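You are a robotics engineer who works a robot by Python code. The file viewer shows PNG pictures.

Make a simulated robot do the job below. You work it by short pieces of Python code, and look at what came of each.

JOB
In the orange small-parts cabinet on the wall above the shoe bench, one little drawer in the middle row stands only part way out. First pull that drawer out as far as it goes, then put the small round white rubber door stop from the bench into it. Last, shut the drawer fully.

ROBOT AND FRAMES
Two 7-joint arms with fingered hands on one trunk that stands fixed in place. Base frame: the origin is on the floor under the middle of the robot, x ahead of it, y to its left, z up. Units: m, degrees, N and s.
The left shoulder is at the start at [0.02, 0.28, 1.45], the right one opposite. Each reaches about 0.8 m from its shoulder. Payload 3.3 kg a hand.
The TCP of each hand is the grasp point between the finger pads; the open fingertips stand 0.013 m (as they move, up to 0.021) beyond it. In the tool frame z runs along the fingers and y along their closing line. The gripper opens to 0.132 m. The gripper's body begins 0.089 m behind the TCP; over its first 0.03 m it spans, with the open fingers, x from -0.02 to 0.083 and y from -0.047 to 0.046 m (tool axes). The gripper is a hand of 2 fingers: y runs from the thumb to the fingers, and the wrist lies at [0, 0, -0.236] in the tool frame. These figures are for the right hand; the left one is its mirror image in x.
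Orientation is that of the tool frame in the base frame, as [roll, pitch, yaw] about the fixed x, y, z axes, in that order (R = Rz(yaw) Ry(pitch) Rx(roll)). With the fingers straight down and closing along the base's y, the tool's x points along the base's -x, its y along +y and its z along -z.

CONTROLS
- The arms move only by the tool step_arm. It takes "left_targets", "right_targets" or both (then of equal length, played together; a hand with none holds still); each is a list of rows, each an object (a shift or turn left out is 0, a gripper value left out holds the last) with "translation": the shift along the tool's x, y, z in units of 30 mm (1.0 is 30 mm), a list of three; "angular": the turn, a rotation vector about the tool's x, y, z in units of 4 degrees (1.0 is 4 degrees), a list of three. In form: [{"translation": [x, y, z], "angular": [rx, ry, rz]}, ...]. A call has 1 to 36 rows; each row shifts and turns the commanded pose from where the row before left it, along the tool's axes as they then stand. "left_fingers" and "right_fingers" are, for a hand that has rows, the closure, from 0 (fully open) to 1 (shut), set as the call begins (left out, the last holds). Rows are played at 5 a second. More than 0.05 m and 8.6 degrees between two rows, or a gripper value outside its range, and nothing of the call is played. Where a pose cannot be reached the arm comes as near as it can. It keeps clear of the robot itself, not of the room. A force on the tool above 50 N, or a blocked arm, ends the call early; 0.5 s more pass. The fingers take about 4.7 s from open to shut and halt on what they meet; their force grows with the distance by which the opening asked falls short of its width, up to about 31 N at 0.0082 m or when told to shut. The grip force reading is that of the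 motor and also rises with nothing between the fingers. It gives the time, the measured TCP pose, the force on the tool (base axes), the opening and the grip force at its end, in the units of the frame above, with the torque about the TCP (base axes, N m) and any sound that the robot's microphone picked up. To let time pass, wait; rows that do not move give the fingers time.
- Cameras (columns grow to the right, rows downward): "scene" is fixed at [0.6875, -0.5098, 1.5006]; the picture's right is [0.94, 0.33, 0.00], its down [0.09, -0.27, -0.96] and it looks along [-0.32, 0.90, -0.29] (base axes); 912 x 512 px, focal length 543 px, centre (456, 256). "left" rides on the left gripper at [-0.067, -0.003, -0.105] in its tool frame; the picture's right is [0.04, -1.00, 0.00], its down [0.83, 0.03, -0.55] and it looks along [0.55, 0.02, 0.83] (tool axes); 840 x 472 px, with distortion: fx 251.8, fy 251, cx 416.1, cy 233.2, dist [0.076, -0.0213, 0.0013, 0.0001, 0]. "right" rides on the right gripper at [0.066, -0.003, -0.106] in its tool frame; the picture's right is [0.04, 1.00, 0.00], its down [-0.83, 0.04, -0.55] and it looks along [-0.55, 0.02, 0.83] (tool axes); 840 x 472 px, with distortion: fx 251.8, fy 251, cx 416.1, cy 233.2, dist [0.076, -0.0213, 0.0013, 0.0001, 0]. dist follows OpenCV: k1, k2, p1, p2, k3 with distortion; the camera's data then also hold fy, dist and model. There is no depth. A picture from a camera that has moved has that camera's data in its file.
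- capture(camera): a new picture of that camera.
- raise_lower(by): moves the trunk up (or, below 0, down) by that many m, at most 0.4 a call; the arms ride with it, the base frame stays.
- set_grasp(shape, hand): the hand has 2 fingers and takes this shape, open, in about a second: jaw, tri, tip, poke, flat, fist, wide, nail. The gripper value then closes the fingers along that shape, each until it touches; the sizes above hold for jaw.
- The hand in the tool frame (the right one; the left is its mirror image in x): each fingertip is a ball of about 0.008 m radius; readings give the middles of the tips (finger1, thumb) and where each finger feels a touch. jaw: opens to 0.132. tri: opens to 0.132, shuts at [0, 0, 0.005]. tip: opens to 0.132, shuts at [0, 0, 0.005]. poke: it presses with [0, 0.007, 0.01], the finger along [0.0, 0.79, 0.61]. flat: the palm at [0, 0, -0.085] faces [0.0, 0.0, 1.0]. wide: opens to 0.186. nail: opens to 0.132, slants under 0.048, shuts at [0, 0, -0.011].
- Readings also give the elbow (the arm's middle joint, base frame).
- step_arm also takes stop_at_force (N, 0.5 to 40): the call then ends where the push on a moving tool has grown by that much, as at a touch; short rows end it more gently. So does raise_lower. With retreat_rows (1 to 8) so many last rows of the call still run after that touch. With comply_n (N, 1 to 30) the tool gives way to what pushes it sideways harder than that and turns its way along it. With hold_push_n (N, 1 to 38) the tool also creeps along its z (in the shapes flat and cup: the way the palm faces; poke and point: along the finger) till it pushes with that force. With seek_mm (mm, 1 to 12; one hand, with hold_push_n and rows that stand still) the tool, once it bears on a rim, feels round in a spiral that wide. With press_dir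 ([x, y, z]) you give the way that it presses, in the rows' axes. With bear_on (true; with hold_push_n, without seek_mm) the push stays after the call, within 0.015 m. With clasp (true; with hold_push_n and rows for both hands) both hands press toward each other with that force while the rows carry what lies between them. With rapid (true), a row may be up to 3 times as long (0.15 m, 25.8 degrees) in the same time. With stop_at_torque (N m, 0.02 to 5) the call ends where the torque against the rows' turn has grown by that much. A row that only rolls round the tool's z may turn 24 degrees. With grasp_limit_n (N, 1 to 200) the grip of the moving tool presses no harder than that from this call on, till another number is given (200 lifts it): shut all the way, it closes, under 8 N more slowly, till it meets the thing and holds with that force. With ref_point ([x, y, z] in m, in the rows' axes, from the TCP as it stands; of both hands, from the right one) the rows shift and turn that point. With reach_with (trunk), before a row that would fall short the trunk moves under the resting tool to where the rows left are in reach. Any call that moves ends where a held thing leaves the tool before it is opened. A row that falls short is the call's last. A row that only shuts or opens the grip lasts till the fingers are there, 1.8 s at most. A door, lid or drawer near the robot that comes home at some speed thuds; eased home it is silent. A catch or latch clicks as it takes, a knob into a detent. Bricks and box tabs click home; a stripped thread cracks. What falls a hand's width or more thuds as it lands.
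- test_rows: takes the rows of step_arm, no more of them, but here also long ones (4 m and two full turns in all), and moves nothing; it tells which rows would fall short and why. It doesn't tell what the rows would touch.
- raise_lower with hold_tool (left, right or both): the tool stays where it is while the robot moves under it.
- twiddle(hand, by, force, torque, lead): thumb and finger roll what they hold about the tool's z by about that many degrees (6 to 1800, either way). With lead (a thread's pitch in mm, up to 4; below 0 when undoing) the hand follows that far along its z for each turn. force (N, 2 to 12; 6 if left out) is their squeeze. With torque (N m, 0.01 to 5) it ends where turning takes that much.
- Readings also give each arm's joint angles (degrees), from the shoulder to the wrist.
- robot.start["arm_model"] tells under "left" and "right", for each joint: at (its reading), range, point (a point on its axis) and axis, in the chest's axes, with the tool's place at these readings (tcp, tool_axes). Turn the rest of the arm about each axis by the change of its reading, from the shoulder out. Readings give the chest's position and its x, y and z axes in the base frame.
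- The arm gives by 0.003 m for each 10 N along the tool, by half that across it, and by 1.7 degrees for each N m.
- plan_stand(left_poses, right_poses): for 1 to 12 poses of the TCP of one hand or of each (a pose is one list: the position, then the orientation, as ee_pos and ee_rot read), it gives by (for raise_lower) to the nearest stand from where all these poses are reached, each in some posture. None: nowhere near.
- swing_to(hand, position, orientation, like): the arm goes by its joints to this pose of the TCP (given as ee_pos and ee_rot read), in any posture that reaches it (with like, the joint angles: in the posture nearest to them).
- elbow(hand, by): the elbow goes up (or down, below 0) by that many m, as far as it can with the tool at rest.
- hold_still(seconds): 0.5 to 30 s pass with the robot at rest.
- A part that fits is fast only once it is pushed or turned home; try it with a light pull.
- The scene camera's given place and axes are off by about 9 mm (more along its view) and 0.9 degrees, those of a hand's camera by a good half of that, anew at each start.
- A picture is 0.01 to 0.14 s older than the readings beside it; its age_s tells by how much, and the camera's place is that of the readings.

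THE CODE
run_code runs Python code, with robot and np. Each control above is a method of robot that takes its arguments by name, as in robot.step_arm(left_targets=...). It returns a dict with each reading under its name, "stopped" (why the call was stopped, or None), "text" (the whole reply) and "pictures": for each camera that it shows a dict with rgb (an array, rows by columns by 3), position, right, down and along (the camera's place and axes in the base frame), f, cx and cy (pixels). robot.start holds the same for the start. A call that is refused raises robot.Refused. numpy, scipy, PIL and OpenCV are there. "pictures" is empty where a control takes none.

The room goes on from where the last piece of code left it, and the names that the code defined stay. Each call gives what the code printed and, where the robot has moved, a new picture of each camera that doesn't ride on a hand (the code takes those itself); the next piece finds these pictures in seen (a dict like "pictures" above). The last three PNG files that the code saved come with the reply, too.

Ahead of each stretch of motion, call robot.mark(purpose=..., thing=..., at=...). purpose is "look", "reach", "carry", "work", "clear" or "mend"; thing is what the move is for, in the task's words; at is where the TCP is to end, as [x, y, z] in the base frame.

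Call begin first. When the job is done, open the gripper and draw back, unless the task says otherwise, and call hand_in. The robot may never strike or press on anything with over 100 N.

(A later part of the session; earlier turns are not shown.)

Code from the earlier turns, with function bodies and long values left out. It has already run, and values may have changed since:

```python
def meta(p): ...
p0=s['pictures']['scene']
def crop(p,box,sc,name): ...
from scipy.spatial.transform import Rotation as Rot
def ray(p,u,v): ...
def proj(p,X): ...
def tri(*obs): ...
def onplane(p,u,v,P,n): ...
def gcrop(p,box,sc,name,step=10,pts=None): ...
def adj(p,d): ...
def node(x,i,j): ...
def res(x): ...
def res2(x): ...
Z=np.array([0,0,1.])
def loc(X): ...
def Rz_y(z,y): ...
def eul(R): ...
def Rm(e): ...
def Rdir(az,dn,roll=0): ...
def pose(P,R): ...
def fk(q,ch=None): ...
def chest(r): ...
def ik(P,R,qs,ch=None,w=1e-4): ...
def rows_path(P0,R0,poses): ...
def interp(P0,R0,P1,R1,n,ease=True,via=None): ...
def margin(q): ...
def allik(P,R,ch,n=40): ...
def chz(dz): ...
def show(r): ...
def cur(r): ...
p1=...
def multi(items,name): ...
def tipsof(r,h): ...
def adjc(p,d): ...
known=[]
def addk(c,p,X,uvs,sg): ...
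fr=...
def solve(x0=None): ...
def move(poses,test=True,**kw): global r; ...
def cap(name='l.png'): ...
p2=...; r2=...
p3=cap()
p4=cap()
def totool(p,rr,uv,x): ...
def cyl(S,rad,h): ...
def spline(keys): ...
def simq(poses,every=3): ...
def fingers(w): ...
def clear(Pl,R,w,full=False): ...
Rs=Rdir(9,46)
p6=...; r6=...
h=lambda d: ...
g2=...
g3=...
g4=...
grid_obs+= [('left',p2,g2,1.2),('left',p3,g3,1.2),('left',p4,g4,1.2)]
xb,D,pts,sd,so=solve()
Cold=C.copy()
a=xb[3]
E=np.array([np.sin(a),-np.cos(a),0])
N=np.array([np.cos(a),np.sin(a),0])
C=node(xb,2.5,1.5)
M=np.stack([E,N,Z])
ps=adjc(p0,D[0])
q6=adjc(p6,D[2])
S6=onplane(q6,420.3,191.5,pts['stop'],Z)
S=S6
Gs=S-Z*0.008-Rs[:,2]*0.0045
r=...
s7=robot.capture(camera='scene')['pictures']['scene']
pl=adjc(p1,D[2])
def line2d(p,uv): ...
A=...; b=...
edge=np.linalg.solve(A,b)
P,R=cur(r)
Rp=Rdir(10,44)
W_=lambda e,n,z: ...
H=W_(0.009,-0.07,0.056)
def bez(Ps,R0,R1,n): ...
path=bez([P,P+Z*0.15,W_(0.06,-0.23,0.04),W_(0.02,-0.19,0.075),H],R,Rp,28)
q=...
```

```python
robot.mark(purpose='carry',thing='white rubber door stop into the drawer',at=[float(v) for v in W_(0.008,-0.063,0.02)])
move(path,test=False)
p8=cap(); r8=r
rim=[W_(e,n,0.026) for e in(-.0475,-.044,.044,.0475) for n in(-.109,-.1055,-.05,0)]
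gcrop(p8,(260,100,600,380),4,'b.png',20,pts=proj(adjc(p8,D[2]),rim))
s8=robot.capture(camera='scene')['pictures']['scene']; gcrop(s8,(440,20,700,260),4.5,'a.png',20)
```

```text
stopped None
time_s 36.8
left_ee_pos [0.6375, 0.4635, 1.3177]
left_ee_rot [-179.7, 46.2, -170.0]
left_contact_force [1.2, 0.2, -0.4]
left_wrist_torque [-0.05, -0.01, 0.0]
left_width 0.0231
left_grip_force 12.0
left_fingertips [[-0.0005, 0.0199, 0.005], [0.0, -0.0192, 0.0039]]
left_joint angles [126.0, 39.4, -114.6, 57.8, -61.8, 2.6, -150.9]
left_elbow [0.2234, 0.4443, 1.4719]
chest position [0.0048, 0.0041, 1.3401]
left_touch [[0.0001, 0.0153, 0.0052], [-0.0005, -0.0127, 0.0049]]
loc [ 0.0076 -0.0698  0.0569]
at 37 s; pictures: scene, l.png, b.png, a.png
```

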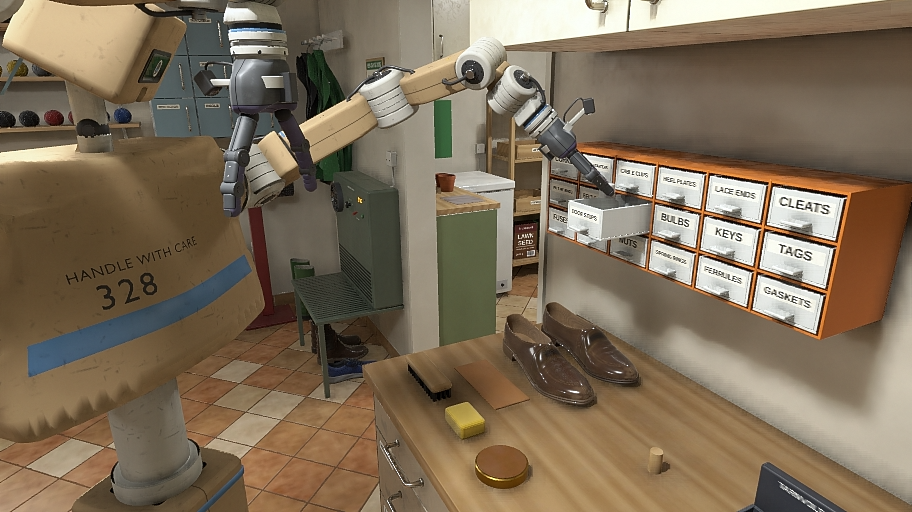

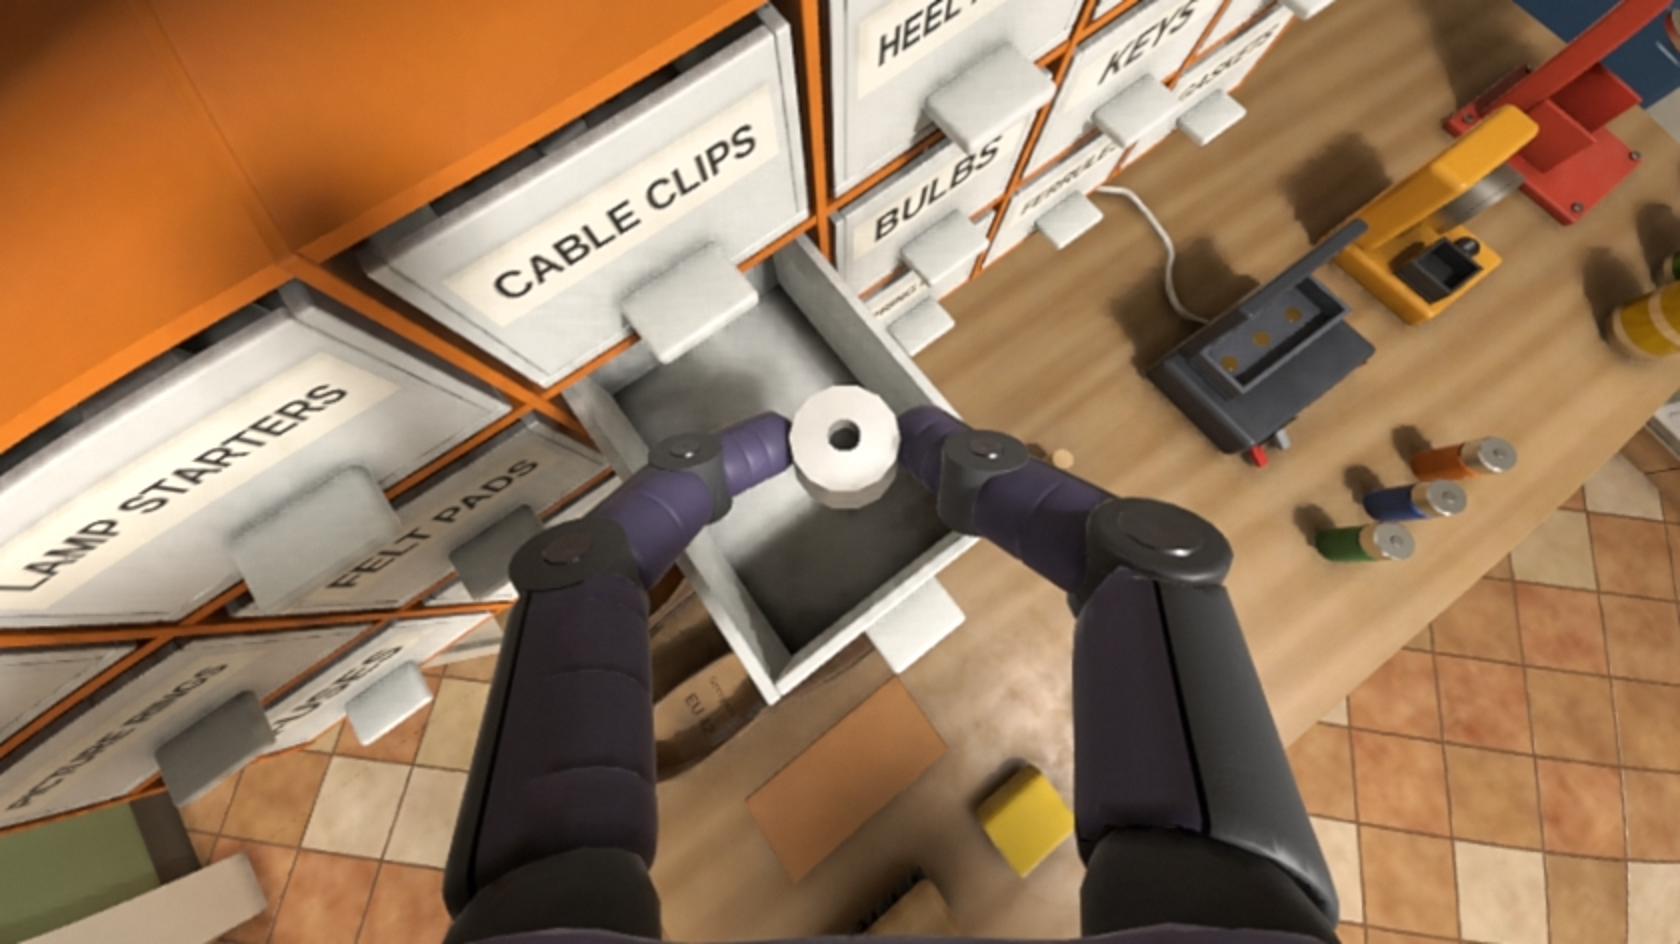

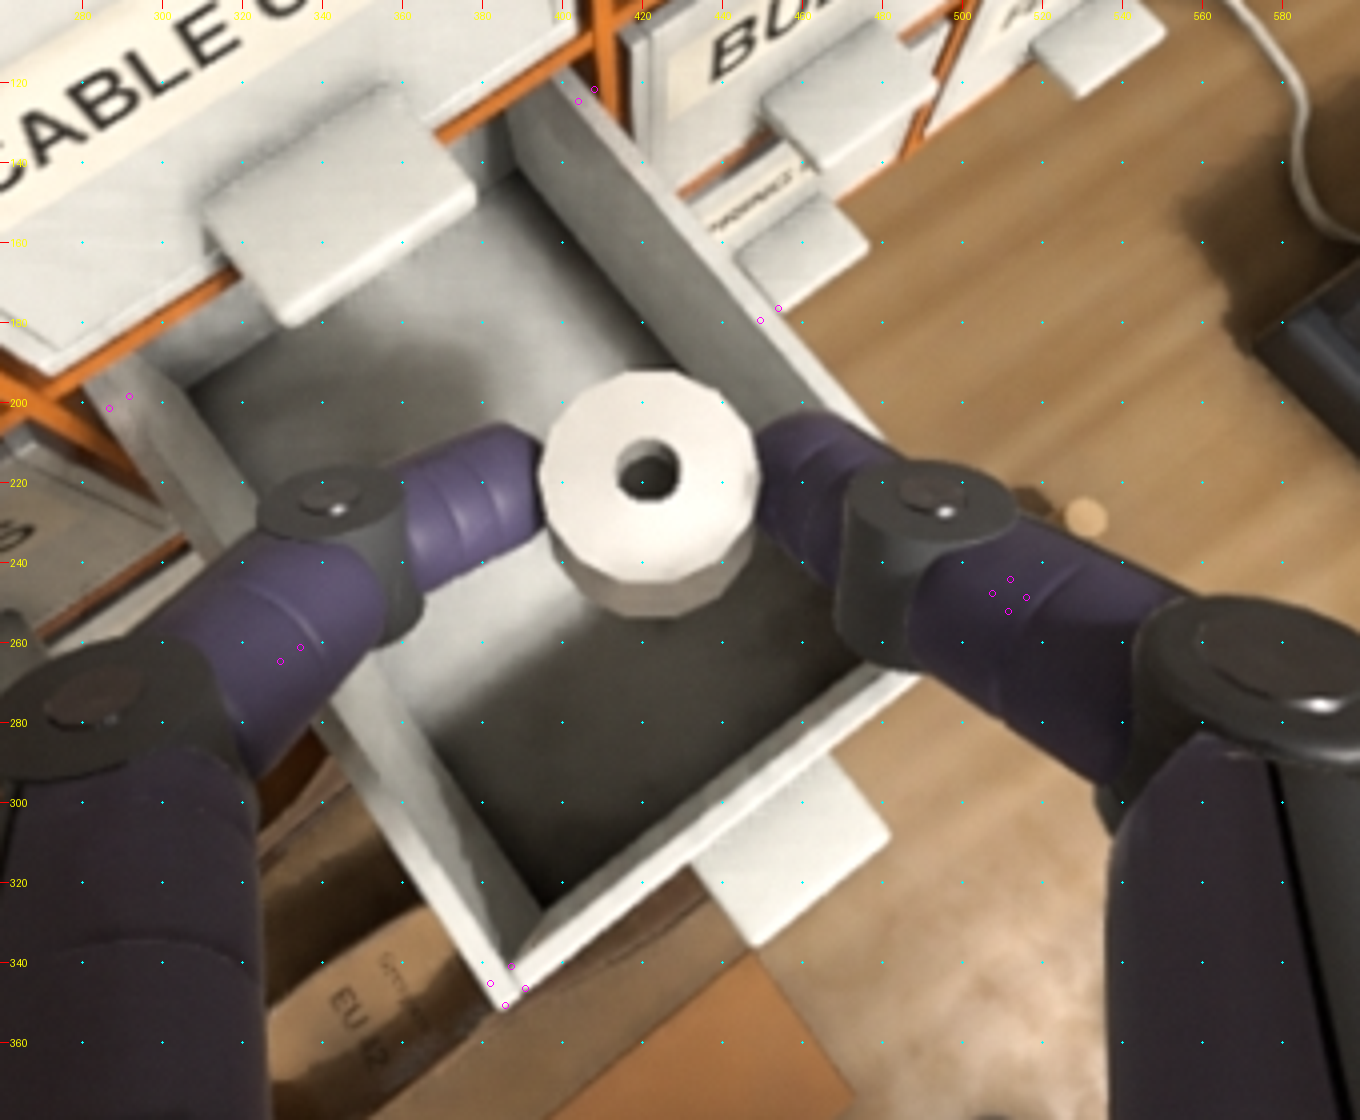

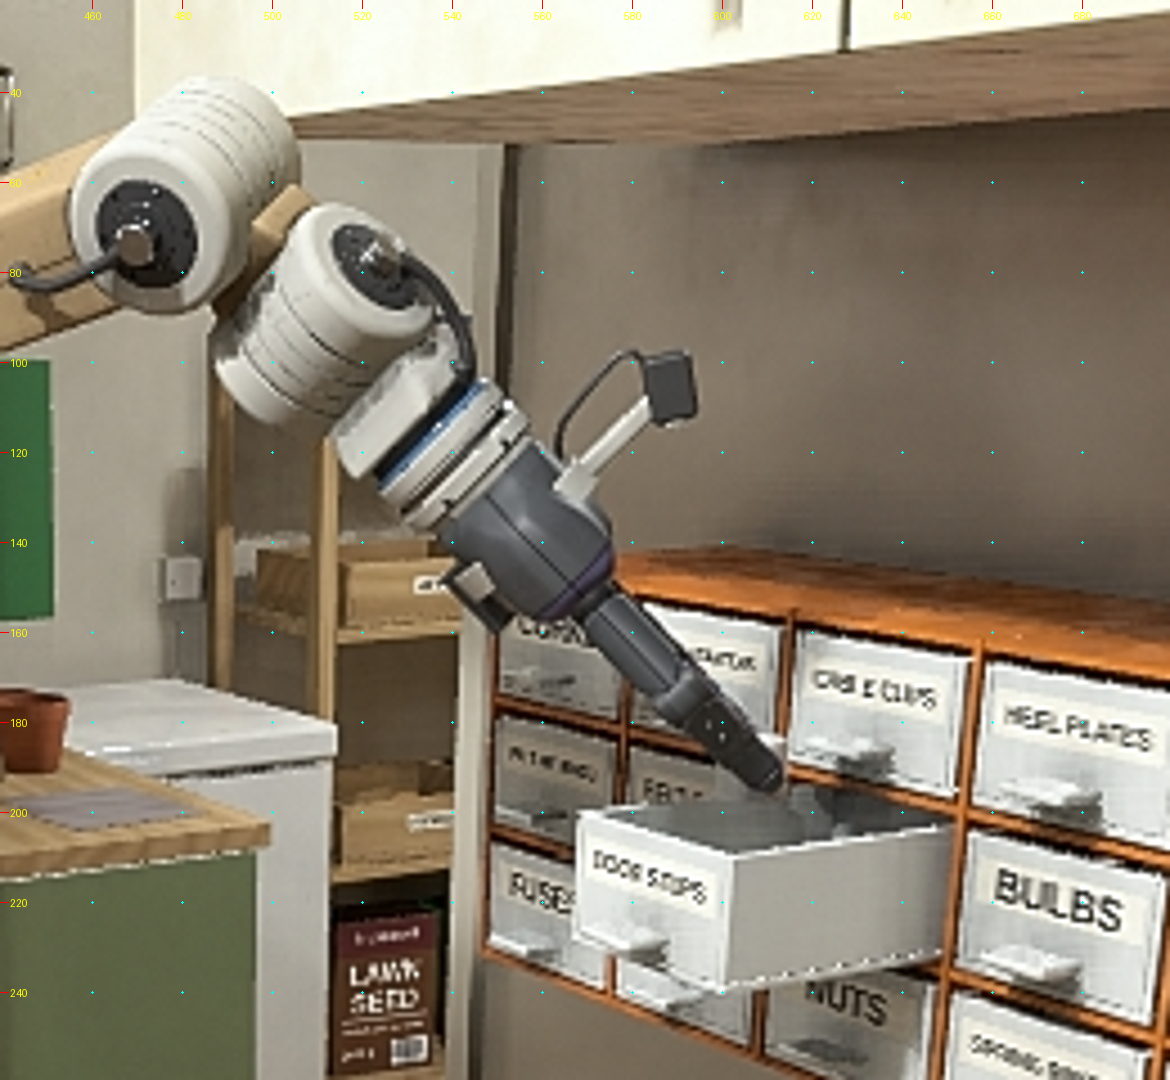

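```python
body=np.array([[-.075,y,-.11,.018] for y in(-.02,.02)]+[[0,0,-.115,.05]])
ee,nn=np.meshgrid(np.arange(-.004,.024,.001),np.arange(-.075,-.035,.001))
qn=np.array(r['left_joint angles'],float); P,R=cur(r)
for az in(10,5,0):
  for dn in(44,49,53):
    R_=Rdir(az,dn); best=None
    for z in np.arange(.03,-.012,-.001):
        c=clear(np.stack([ee,nn,np.full_like(ee,z)],-1),R_,0.032)
        if c.max()<0.002: break
        i=np.argmax(c); best=(ee.flat[i],nn.flat[i],z)
    q,e=ik(W_(*best),R_,qn,chest(r)); J=fk(q,chest(r))[2]
    print(az,dn,np.round(best,3),q.round(0),round(e,3),np.round([np.linalg.norm(np.maximum(edge-loc(J[i])[1:],0)) for i in(4,5)],3))
J=fk(qn,chest(r))[2];print(np.round([np.linalg.norm(np.maximum(edge-loc(J[i])[1:],0)) for i in(4,5)],3))
```

```text
10 44 [ 0.009 -0.062  0.021] [ 121.   41. -115.   58.  -57.    1. -150.] 0.0 [0.096 0.117]
10 49 [ 0.008 -0.063  0.02 ] [ 121.   34. -118.   46.  -61.   10. -154.] 0.0 [0.082 0.102]
10 53 [ 0.008 -0.064  0.019] [ 121.   26. -130.   34.  -61.   25. -154.] 0.0 [0.078 0.091]
5 44 [ 0.011 -0.055  0.018] [ 120.   41. -116.   54.  -54.    6. -157.] 0.0 [0.09  0.117]
5 49 [ 0.01  -0.057  0.017] [ 120.   33. -121.   42.  -58.   17. -160.] 0.0 [0.078 0.104]
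5 53 [ 0.01  -0.057  0.014] [ 120.   25. -137.   32.  -53.   34. -155.] 0.0 [0.079 0.096]
0 44 [ 0.013 -0.049  0.015] [ 119.   40. -117.   49.  -52.   13. -163.] 0.0 [0.087 0.12 ]
0 49 [ 0.013 -0.049  0.012] [ 119.   31. -128.   35.  -52.   27. -163.] 0.0 [0.079 0.109]
0 53 [ 0.012 -0.05   0.01 ] [ 119.   25. -146.   29.  -44.   43. -152.] 0.0 [0.084 0.1  ]
[0.088 0.086]
at 37 s; pictures: none, as the robot has not moved
```

```python
Rq=Rdir(1,47); Q=W_(0.0125,-0.0505,0.0135)
P,R=cur(r); pth=interp(P,R,Q,Rq,8,via=W_(0.011,-0.056,0.04))
print([round(float(clear(loc(a_),b_,0.024)),4) for a_,b_ in pth],clear(loc(Q),Rq,0.032))
robot.mark(purpose='carry',thing='white rubber door stop into the drawer',at=[float(v) for v in Q])
move(pth,stop_at_force=3)
p9=cap(); r9=r
s9=robot.capture(camera='scene')['pictures']['scene']; gcrop(s9,(440,20,700,260),4.5,'a.png',20)
```

```text
[0.0215, 0.0177, 0.0132, 0.0091, 0.0069, 0.006, 0.0056, 0.0038] 0.002135738211388358
stopped None
time_s 39.1
left_ee_pos [0.6552, 0.4743, 1.2747]
left_ee_rot [-179.8, 43.0, -178.8]
left_contact_force [-0.5, -0.9, 0.8]
left_wrist_torque [-0.05, 0.0, -0.01]
left_width 0.0231
left_grip_force 12.0
left_fingertips [[-0.0005, 0.0199, 0.005], [0.0, -0.0192, 0.0039]]
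left_joint angles [119.5, 36.9, -118.2, 44.4, -55.4, 15.9, -163.8]
left_elbow [0.2442, 0.4358, 1.4525]
chest position [0.005, 0.0044, 1.3401]
left_touch [[0.0004, 0.0146, 0.005], [0.0003, -0.0129, 0.0045]]
loc [ 0.0124 -0.0497  0.0139]
at 39 s; pictures: scene, l.png, a.png
```

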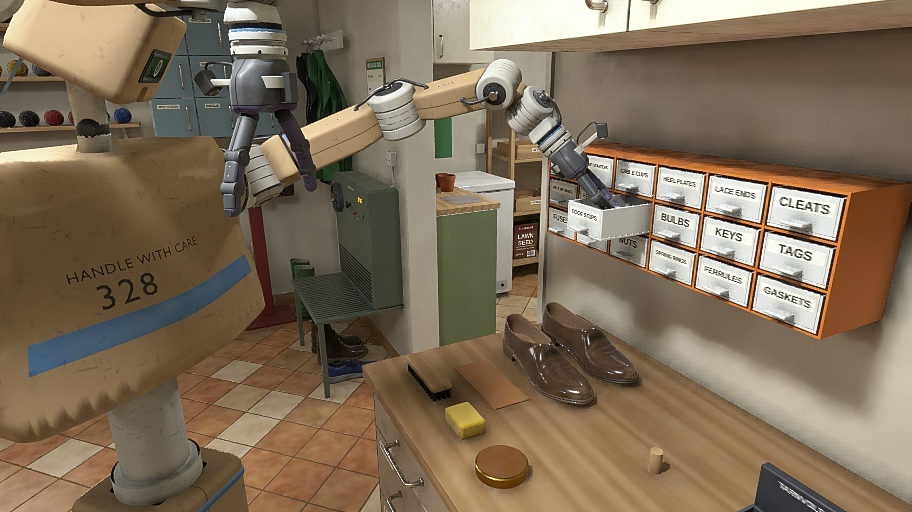

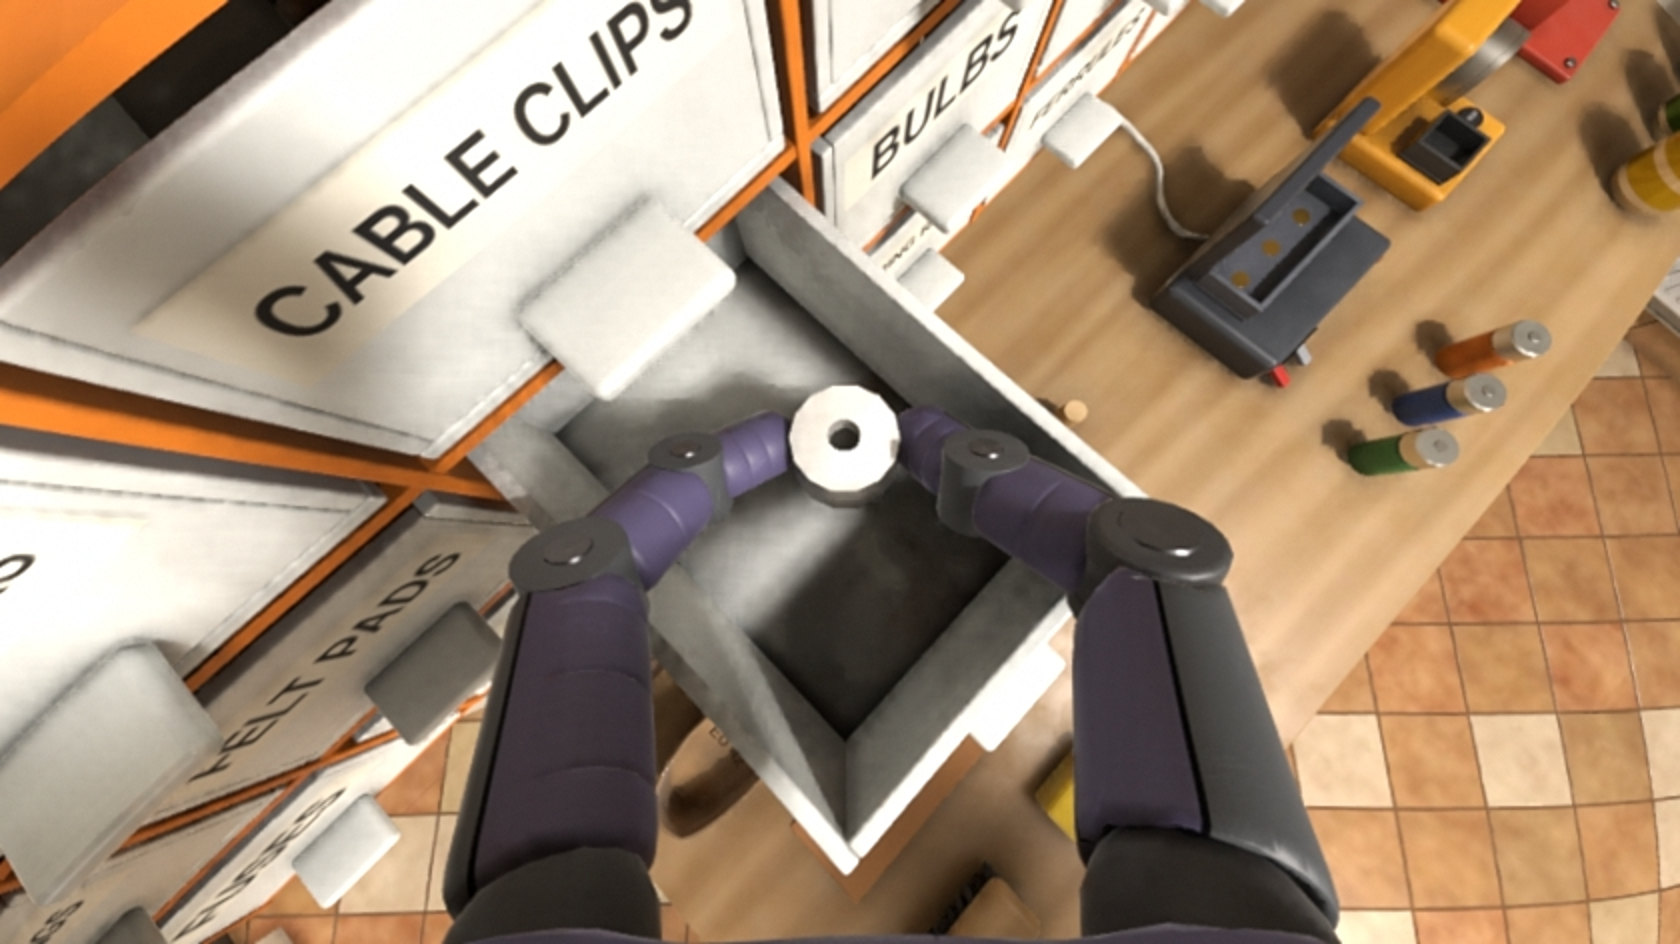

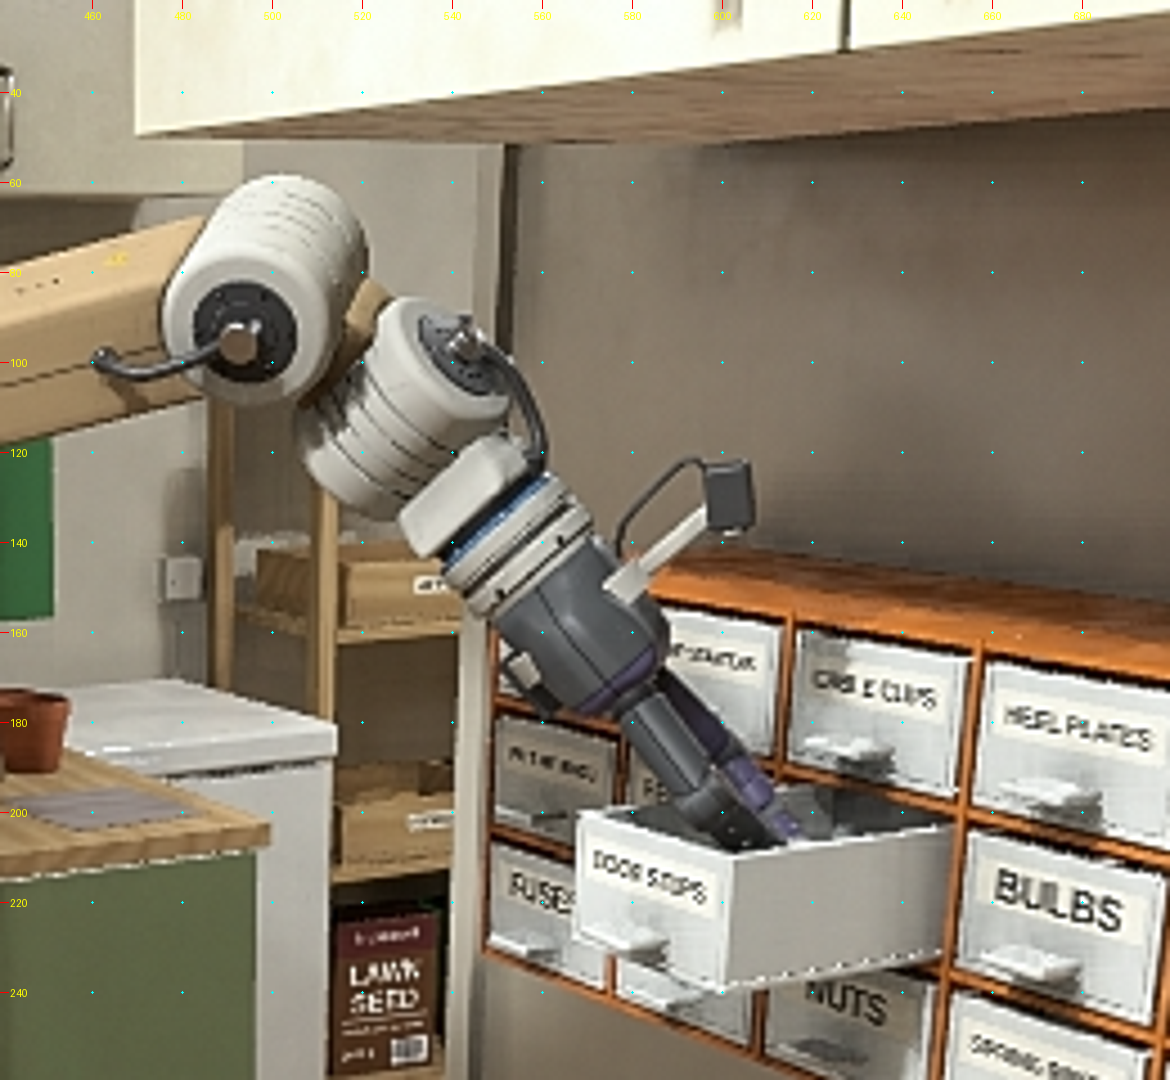

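```python
robot.mark(purpose='clear',thing='white rubber door stop',at=[float(v) for v in W_(0.005,-0.14,0.048)])
r=robot.step_arm(left_targets=[{},{},{}],left_fingers=0.76); show(r)
print([l for l in r['text'].split('\n') if not l.startswith(('right','left'))])
p10=cap(); r10=r
```

```text
stopped None
time_s 40.5
left_ee_pos [0.6551, 0.4739, 1.2743]
left_ee_rot [-179.8, 43.1, -178.8]
left_contact_force [0.0, 0.2, -0.1]
left_wrist_torque [0.0, 0.02, -0.01]
left_width 0.0302
left_grip_force 0.1
left_fingertips [[0.0002, 0.0234, 0.0055], [-0.0002, -0.0246, 0.0052]]
left_joint angles [119.5, 37.1, -118.1, 44.7, -55.3, 15.7, -163.6]
left_elbow [0.2424, 0.4357, 1.4508]
chest position [0.005, 0.0042, 1.3401]
loc [ 0.0126 -0.05    0.0135]
['time_s: 40.5', 'trunk travel left (down, up): [-0.621, 0.14]', 'chest position: [0.005, 0.0042, 1.3401]', 'chest axes: [[1.0, 0.0, -0.0068], [0.0, 1.0, -0.0022], [0.0068, 0.0022, 1.0]]']
at 41 s; pictures: scene, l.png
```

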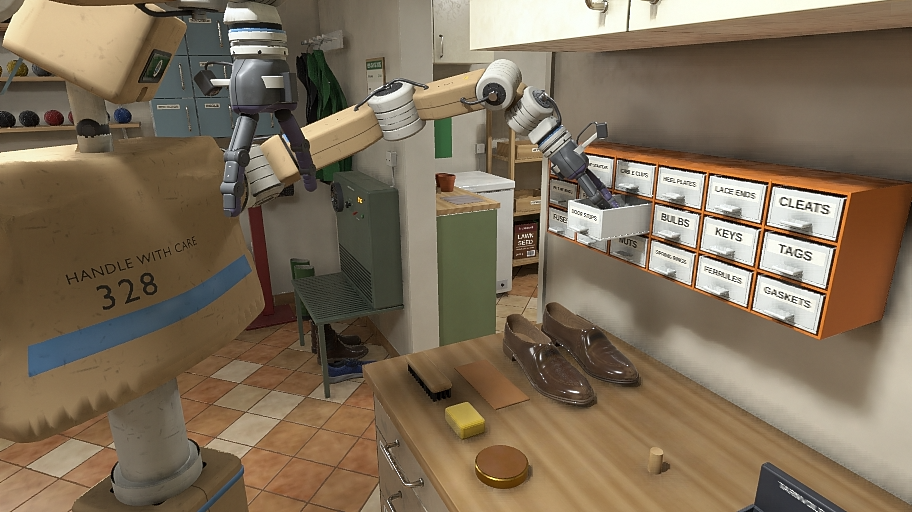

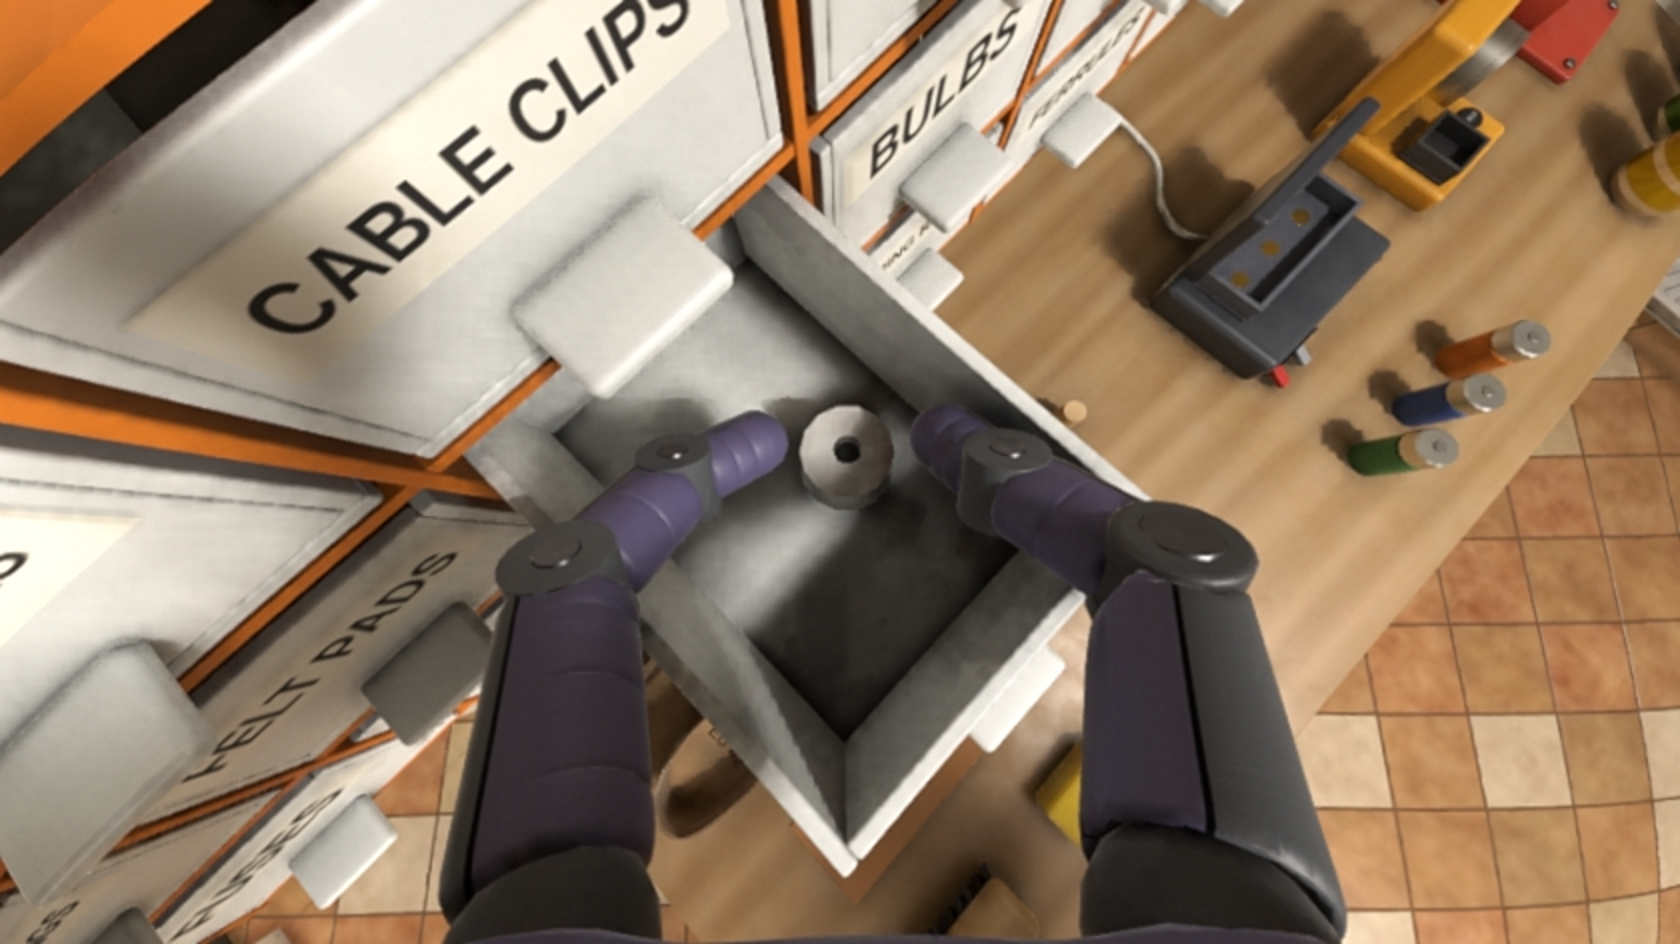

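```python
P,R=cur(r); Rc=Rdir(38,22)
Pc=W_(0,-0.109-0.008-0.014,0.007)-Rc[:,2]*0.005
path=bez([P,W_(0.011,-0.056,0.06),W_(0.005,-0.11,0.065),W_(0,-0.155,0.055),Pc],R,Rc,18)
q=np.array(r['left_joint angles'],float)
for k,(P_,R_) in enumerate(path+[(Pc+N*0.12,Rc)]):
    q,e=ik(P_,R_,q,chest(r)); J=fk(q,chest(r))[2]
    dj=[np.linalg.norm(np.maximum(edge-loc(J[i])[1:],0)) for i in(4,5)]
    print(k+1,loc(P_),q.round(0),round(e,3),clear(loc(P_),R_,max(0.004,0.03-0.005*k)).round(3),np.round(dj,3))
print(robot.test_rows(left_targets=rows_path(P,R,path+[(Pc+N*0.13,Rc)]))['text'])
```

```text
1 [ 0.0125 -0.0504  0.0161] [ 119.   36. -118.   43.  -55.   16. -163.] 0.0 0.003 [0.08  0.111]
2 [ 0.0123 -0.0514  0.0206] [ 120.   37. -117.   46.  -55.   13. -162.] 0.0 0.005 [0.08  0.109]
3 [ 0.012  -0.0535  0.0264] [ 121.   38. -117.   50.  -56.    9. -159.] 0.0 0.007 [0.082 0.107]
4 [ 0.0115 -0.0571  0.0331] [ 122.   40. -116.   55.  -56.    5. -156.] 0.0 0.01 [0.086 0.105]
5 [ 0.0107 -0.0627  0.0398] [ 123.   41. -115.   60.  -57.   -0. -152.] 0.0 0.014 [0.093 0.107]
6 [ 0.0097 -0.0703  0.0458] [ 125.   42. -114.   66.  -59.   -6. -147.] 0.0 0.02 [0.104 0.112]
7 [ 0.0086 -0.0797  0.0505] [ 126.   43. -114.   72.  -60.  -11. -141.] 0.0 0.022 [0.117 0.122]
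8 [ 0.0073 -0.0901  0.0534] [ 126.   44. -113.   78.  -63.  -16. -135.] 0.0 0.02 [0.132 0.136]
9 [ 0.0059 -0.1012  0.0546] [ 127.   44. -113.   83.  -65.  -21. -128.] 0.0 0.017 [0.15  0.153]
10 [ 0.0045 -0.1123  0.0538] [ 127.   43. -113.   87.  -69.  -26. -121.] 0.0 0.017 [0.167 0.172]
11 [ 0.0032 -0.1227  0.0508] [ 127.   41. -114.   91.  -72.  -30. -113.] 0.0 0.014 [0.185 0.191]
12 [ 0.0019 -0.1316  0.0454] [ 126.   39. -114.   94.  -76.  -33. -105.] 0.0 0.014 [0.203 0.21 ]
13 [ 0.0008 -0.1374  0.0378] [ 125.   37. -115.   96.  -79.  -36.  -97.] 0.0 0.014 [0.218 0.228]
14 [ 1.000e-04 -1.397e-01  2.930e-02] [ 124.   35. -116.   97.  -82.  -39.  -91.] 0.0 0.015 [0.23  0.242]
15 [-0.0002 -0.1394  0.0217] [ 122.   33. -117.   96.  -84.  -41.  -86.] 0.0 0.014 [0.239 0.253]
16 [-0.0004 -0.138   0.0156] [ 122.   31. -119.   96.  -84.  -41.  -82.] 0.0 0.013 [0.246 0.261]
17 [-0.0005 -0.1366  0.0113] [ 121.   30. -121.   95.  -84.  -41.  -79.] 0.0 0.012 [0.251 0.267]
18 [-0.0006 -0.1356  0.0089] [ 121.   29. -122.   94.  -84.  -42.  -78.] 0.0 0.011 [0.254 0.27 ]
19 [-0.0006 -0.0156  0.0089] [ 117.   30. -132.   65.  -51.  -32. -111.] 0.0 -0.021 [0.178 0.21 ]
every row is in reach
left fingertips at the last pose, as now bent (base frame): [[0.665, 0.536, 1.267], [0.694, 0.499, 1.266]]
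at 41 s; pictures: scene
```

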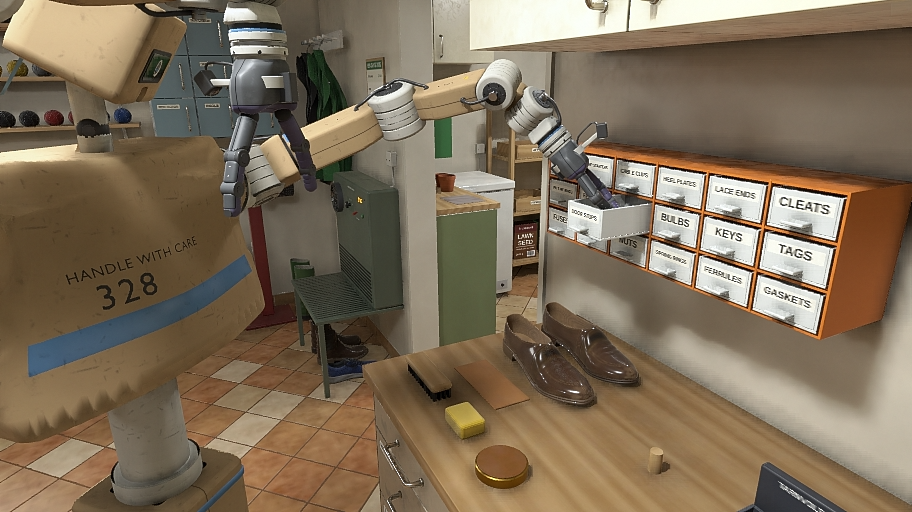

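```python
Rc=Rdir(39,16)
Pc=W_(0,-0.109-0.008-0.014,0.007)-Rc[:,2]*0.005
path=bez([P,W_(0.011,-0.056,0.06),W_(0.005,-0.11,0.065),W_(0,-0.155,0.055),Pc],R,Rc,18)
print(np.round([clear(loc(a_),b_,0.03) for a_,b_ in path],3))
robot.mark(purpose='reach',thing='front of the open drawer',at=[float(v) for v in Pc])
move(path,left_fingers=0.9)
p11=cap(); r11=r
s11=robot.capture(camera='scene')['pictures']['scene']; gcrop(s11,(500,150,680,270),7,'a.png',10)
```

```text
[0.003 0.003 0.003 0.004 0.007 0.012 0.016 0.017 0.017 0.017 0.015 0.012
 0.012 0.012 0.012 0.012 0.01  0.01 ]
stopped None
time_s 44.6
left_ee_pos [0.5837, 0.4207, 1.2677]
left_ee_rot [179.1, 73.9, -141.9]
left_contact_force [-0.2, -0.1, -0.4]
left_wrist_torque [0.0, 0.02, 0.02]
left_width 0.0144
left_grip_force 0.0
left_fingertips [[0.0005, 0.0148, 0.0049], [0.0002, -0.0149, 0.0038]]
left_joint angles [122.7, 22.9, -132.0, 97.5, -85.3, -44.1, -65.3]
left_elbow [0.2638, 0.3734, 1.4736]
chest position [0.0043, 0.0021, 1.3397]
loc [-1.000e-04 -1.381e-01  6.900e-03]
at 45 s; pictures: scene, l.png, a.png
```

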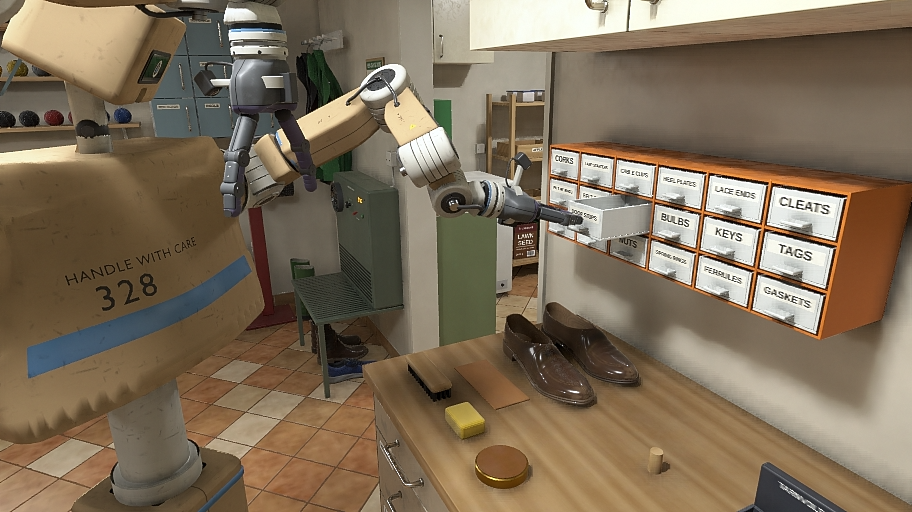

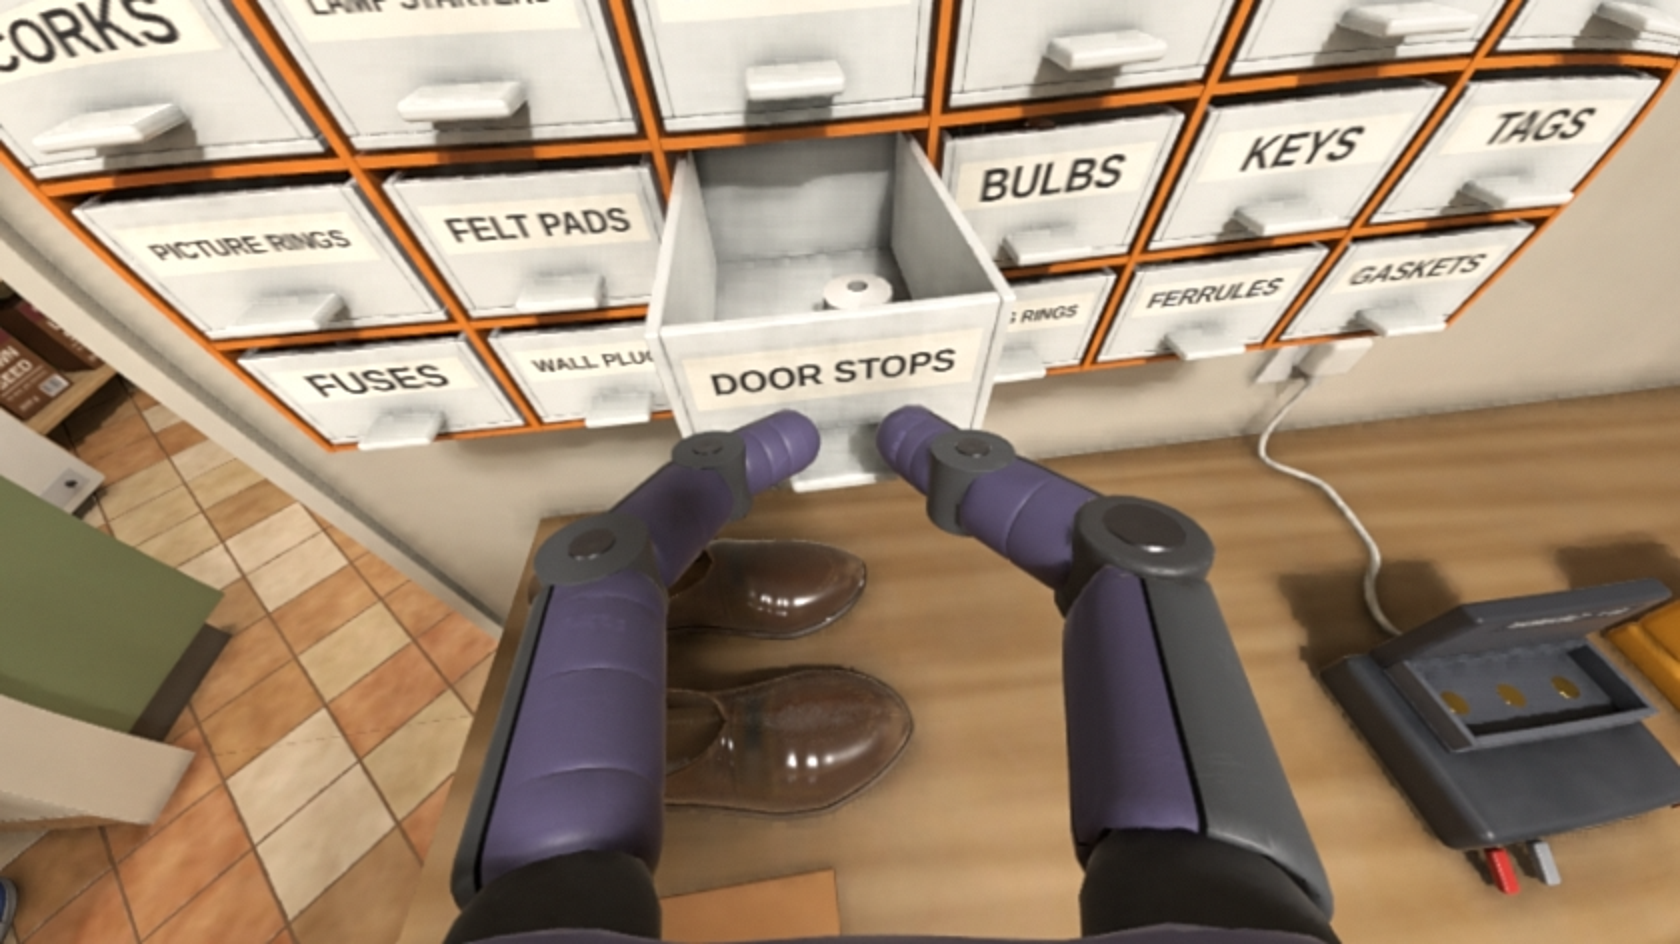

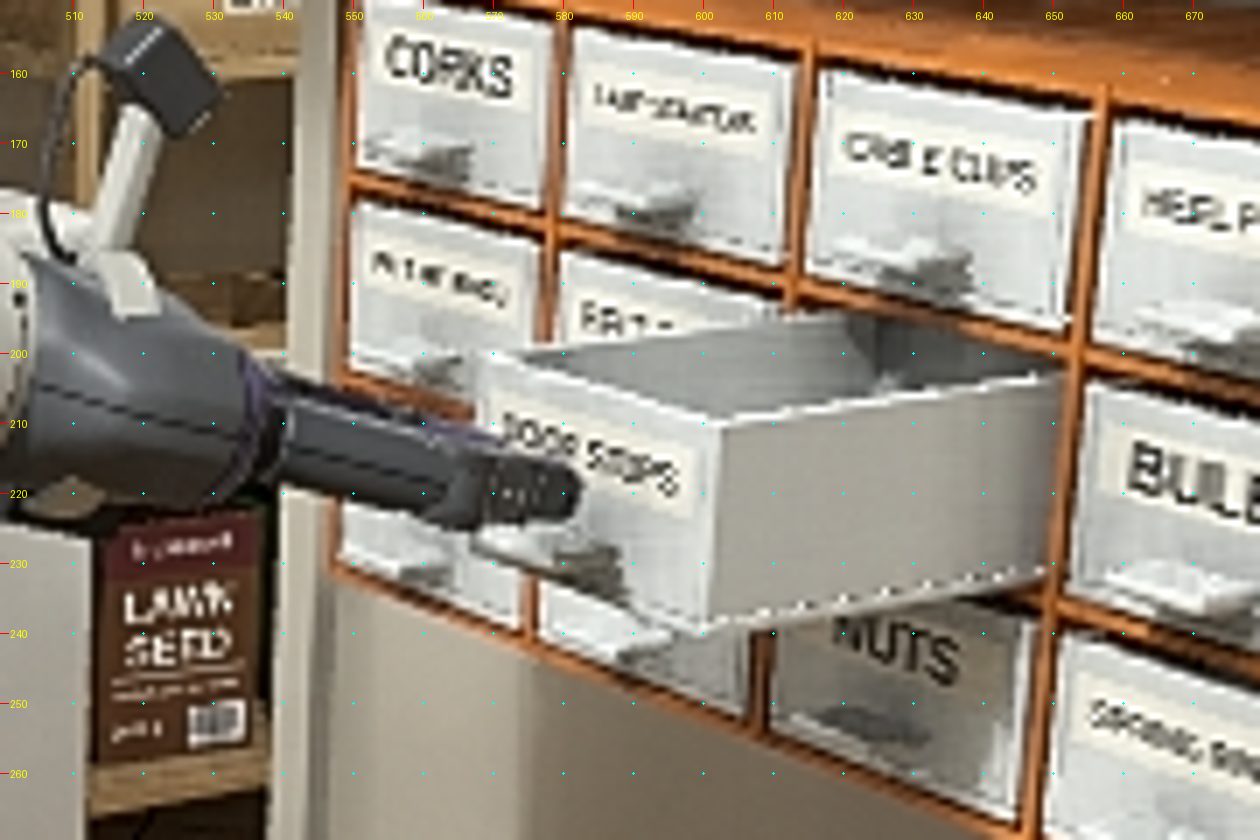

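```python
P,R=cur(r)
steps=np.cumsum([0.005]*22+[0.004,0.003]+[0.002]*7)
Rf=Rdir(43,16); rv=Rot.from_matrix(R.T@Rf).as_rotvec()
path=[(P+N*d,R@Rot.from_rotvec(rv*min(1,d/0.11)).as_matrix()) for d in steps]
robot.mark(purpose='work',thing='push the drawer fully shut',at=[float(v) for v in P+N*0.125])
move(path,stop_at_force=6)
print([l for l in r['text'].split('\n') if not l.startswith(('right','left'))])
p12=cap(); r12=r
s12=robot.capture(camera='scene')['pictures']['scene']; gcrop(s12,(570,160,710,275),8,'a.png',10)
print([loc(t) for t in tipsof(r,'left')])
```

```text
stopped stopped in row 30 (left hand): the force on the tool changed by as much as was asked; the commanded pose now lies on the row's line, as far along as the tool got
time_s 51.0
left_ee_pos [0.6699, 0.5088, 1.2692]
left_ee_rot [179.8, 74.0, -137.4]
left_contact_force [-0.4, -1.6, -0.3]
left_wrist_torque [0.0, -0.02, 0.02]
left_width 0.0144
left_grip_force 0.0
left_fingertips [[-0.0005, 0.0145, 0.0048], [0.0002, -0.0149, 0.0038]]
left_joint angles [111.9, 29.1, -125.4, 63.3, -55.6, -43.9, -109.3]
left_elbow [0.2758, 0.4011, 1.422]
chest position [0.0041, 0.0022, 1.3392]
left_touch [[-0.0052, 0.0126, 0.0142], None]
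loc [-0.0016 -0.0149  0.0084]
['time_s: 51.0', 'trunk travel left (down, up): [-0.621, 0.14]', 'chest position: [0.0041, 0.0022, 1.3392]', 'chest axes: [[1.0, 0.0, -0.0066], [0.0, 1.0, -0.0016], [0.0066, 0.0016, 1.0]]', "stopped in row 30 (left hand): the force on the tool changed by as much as was asked; the commanded pose now lies on the row's line, as far along as the tool got"]
[array([-0.016 , -0.0096,  0.0076]), array([ 0.0134, -0.0118,  0.0072])]
at 51 s; pictures: scene, l.png, a.png
```

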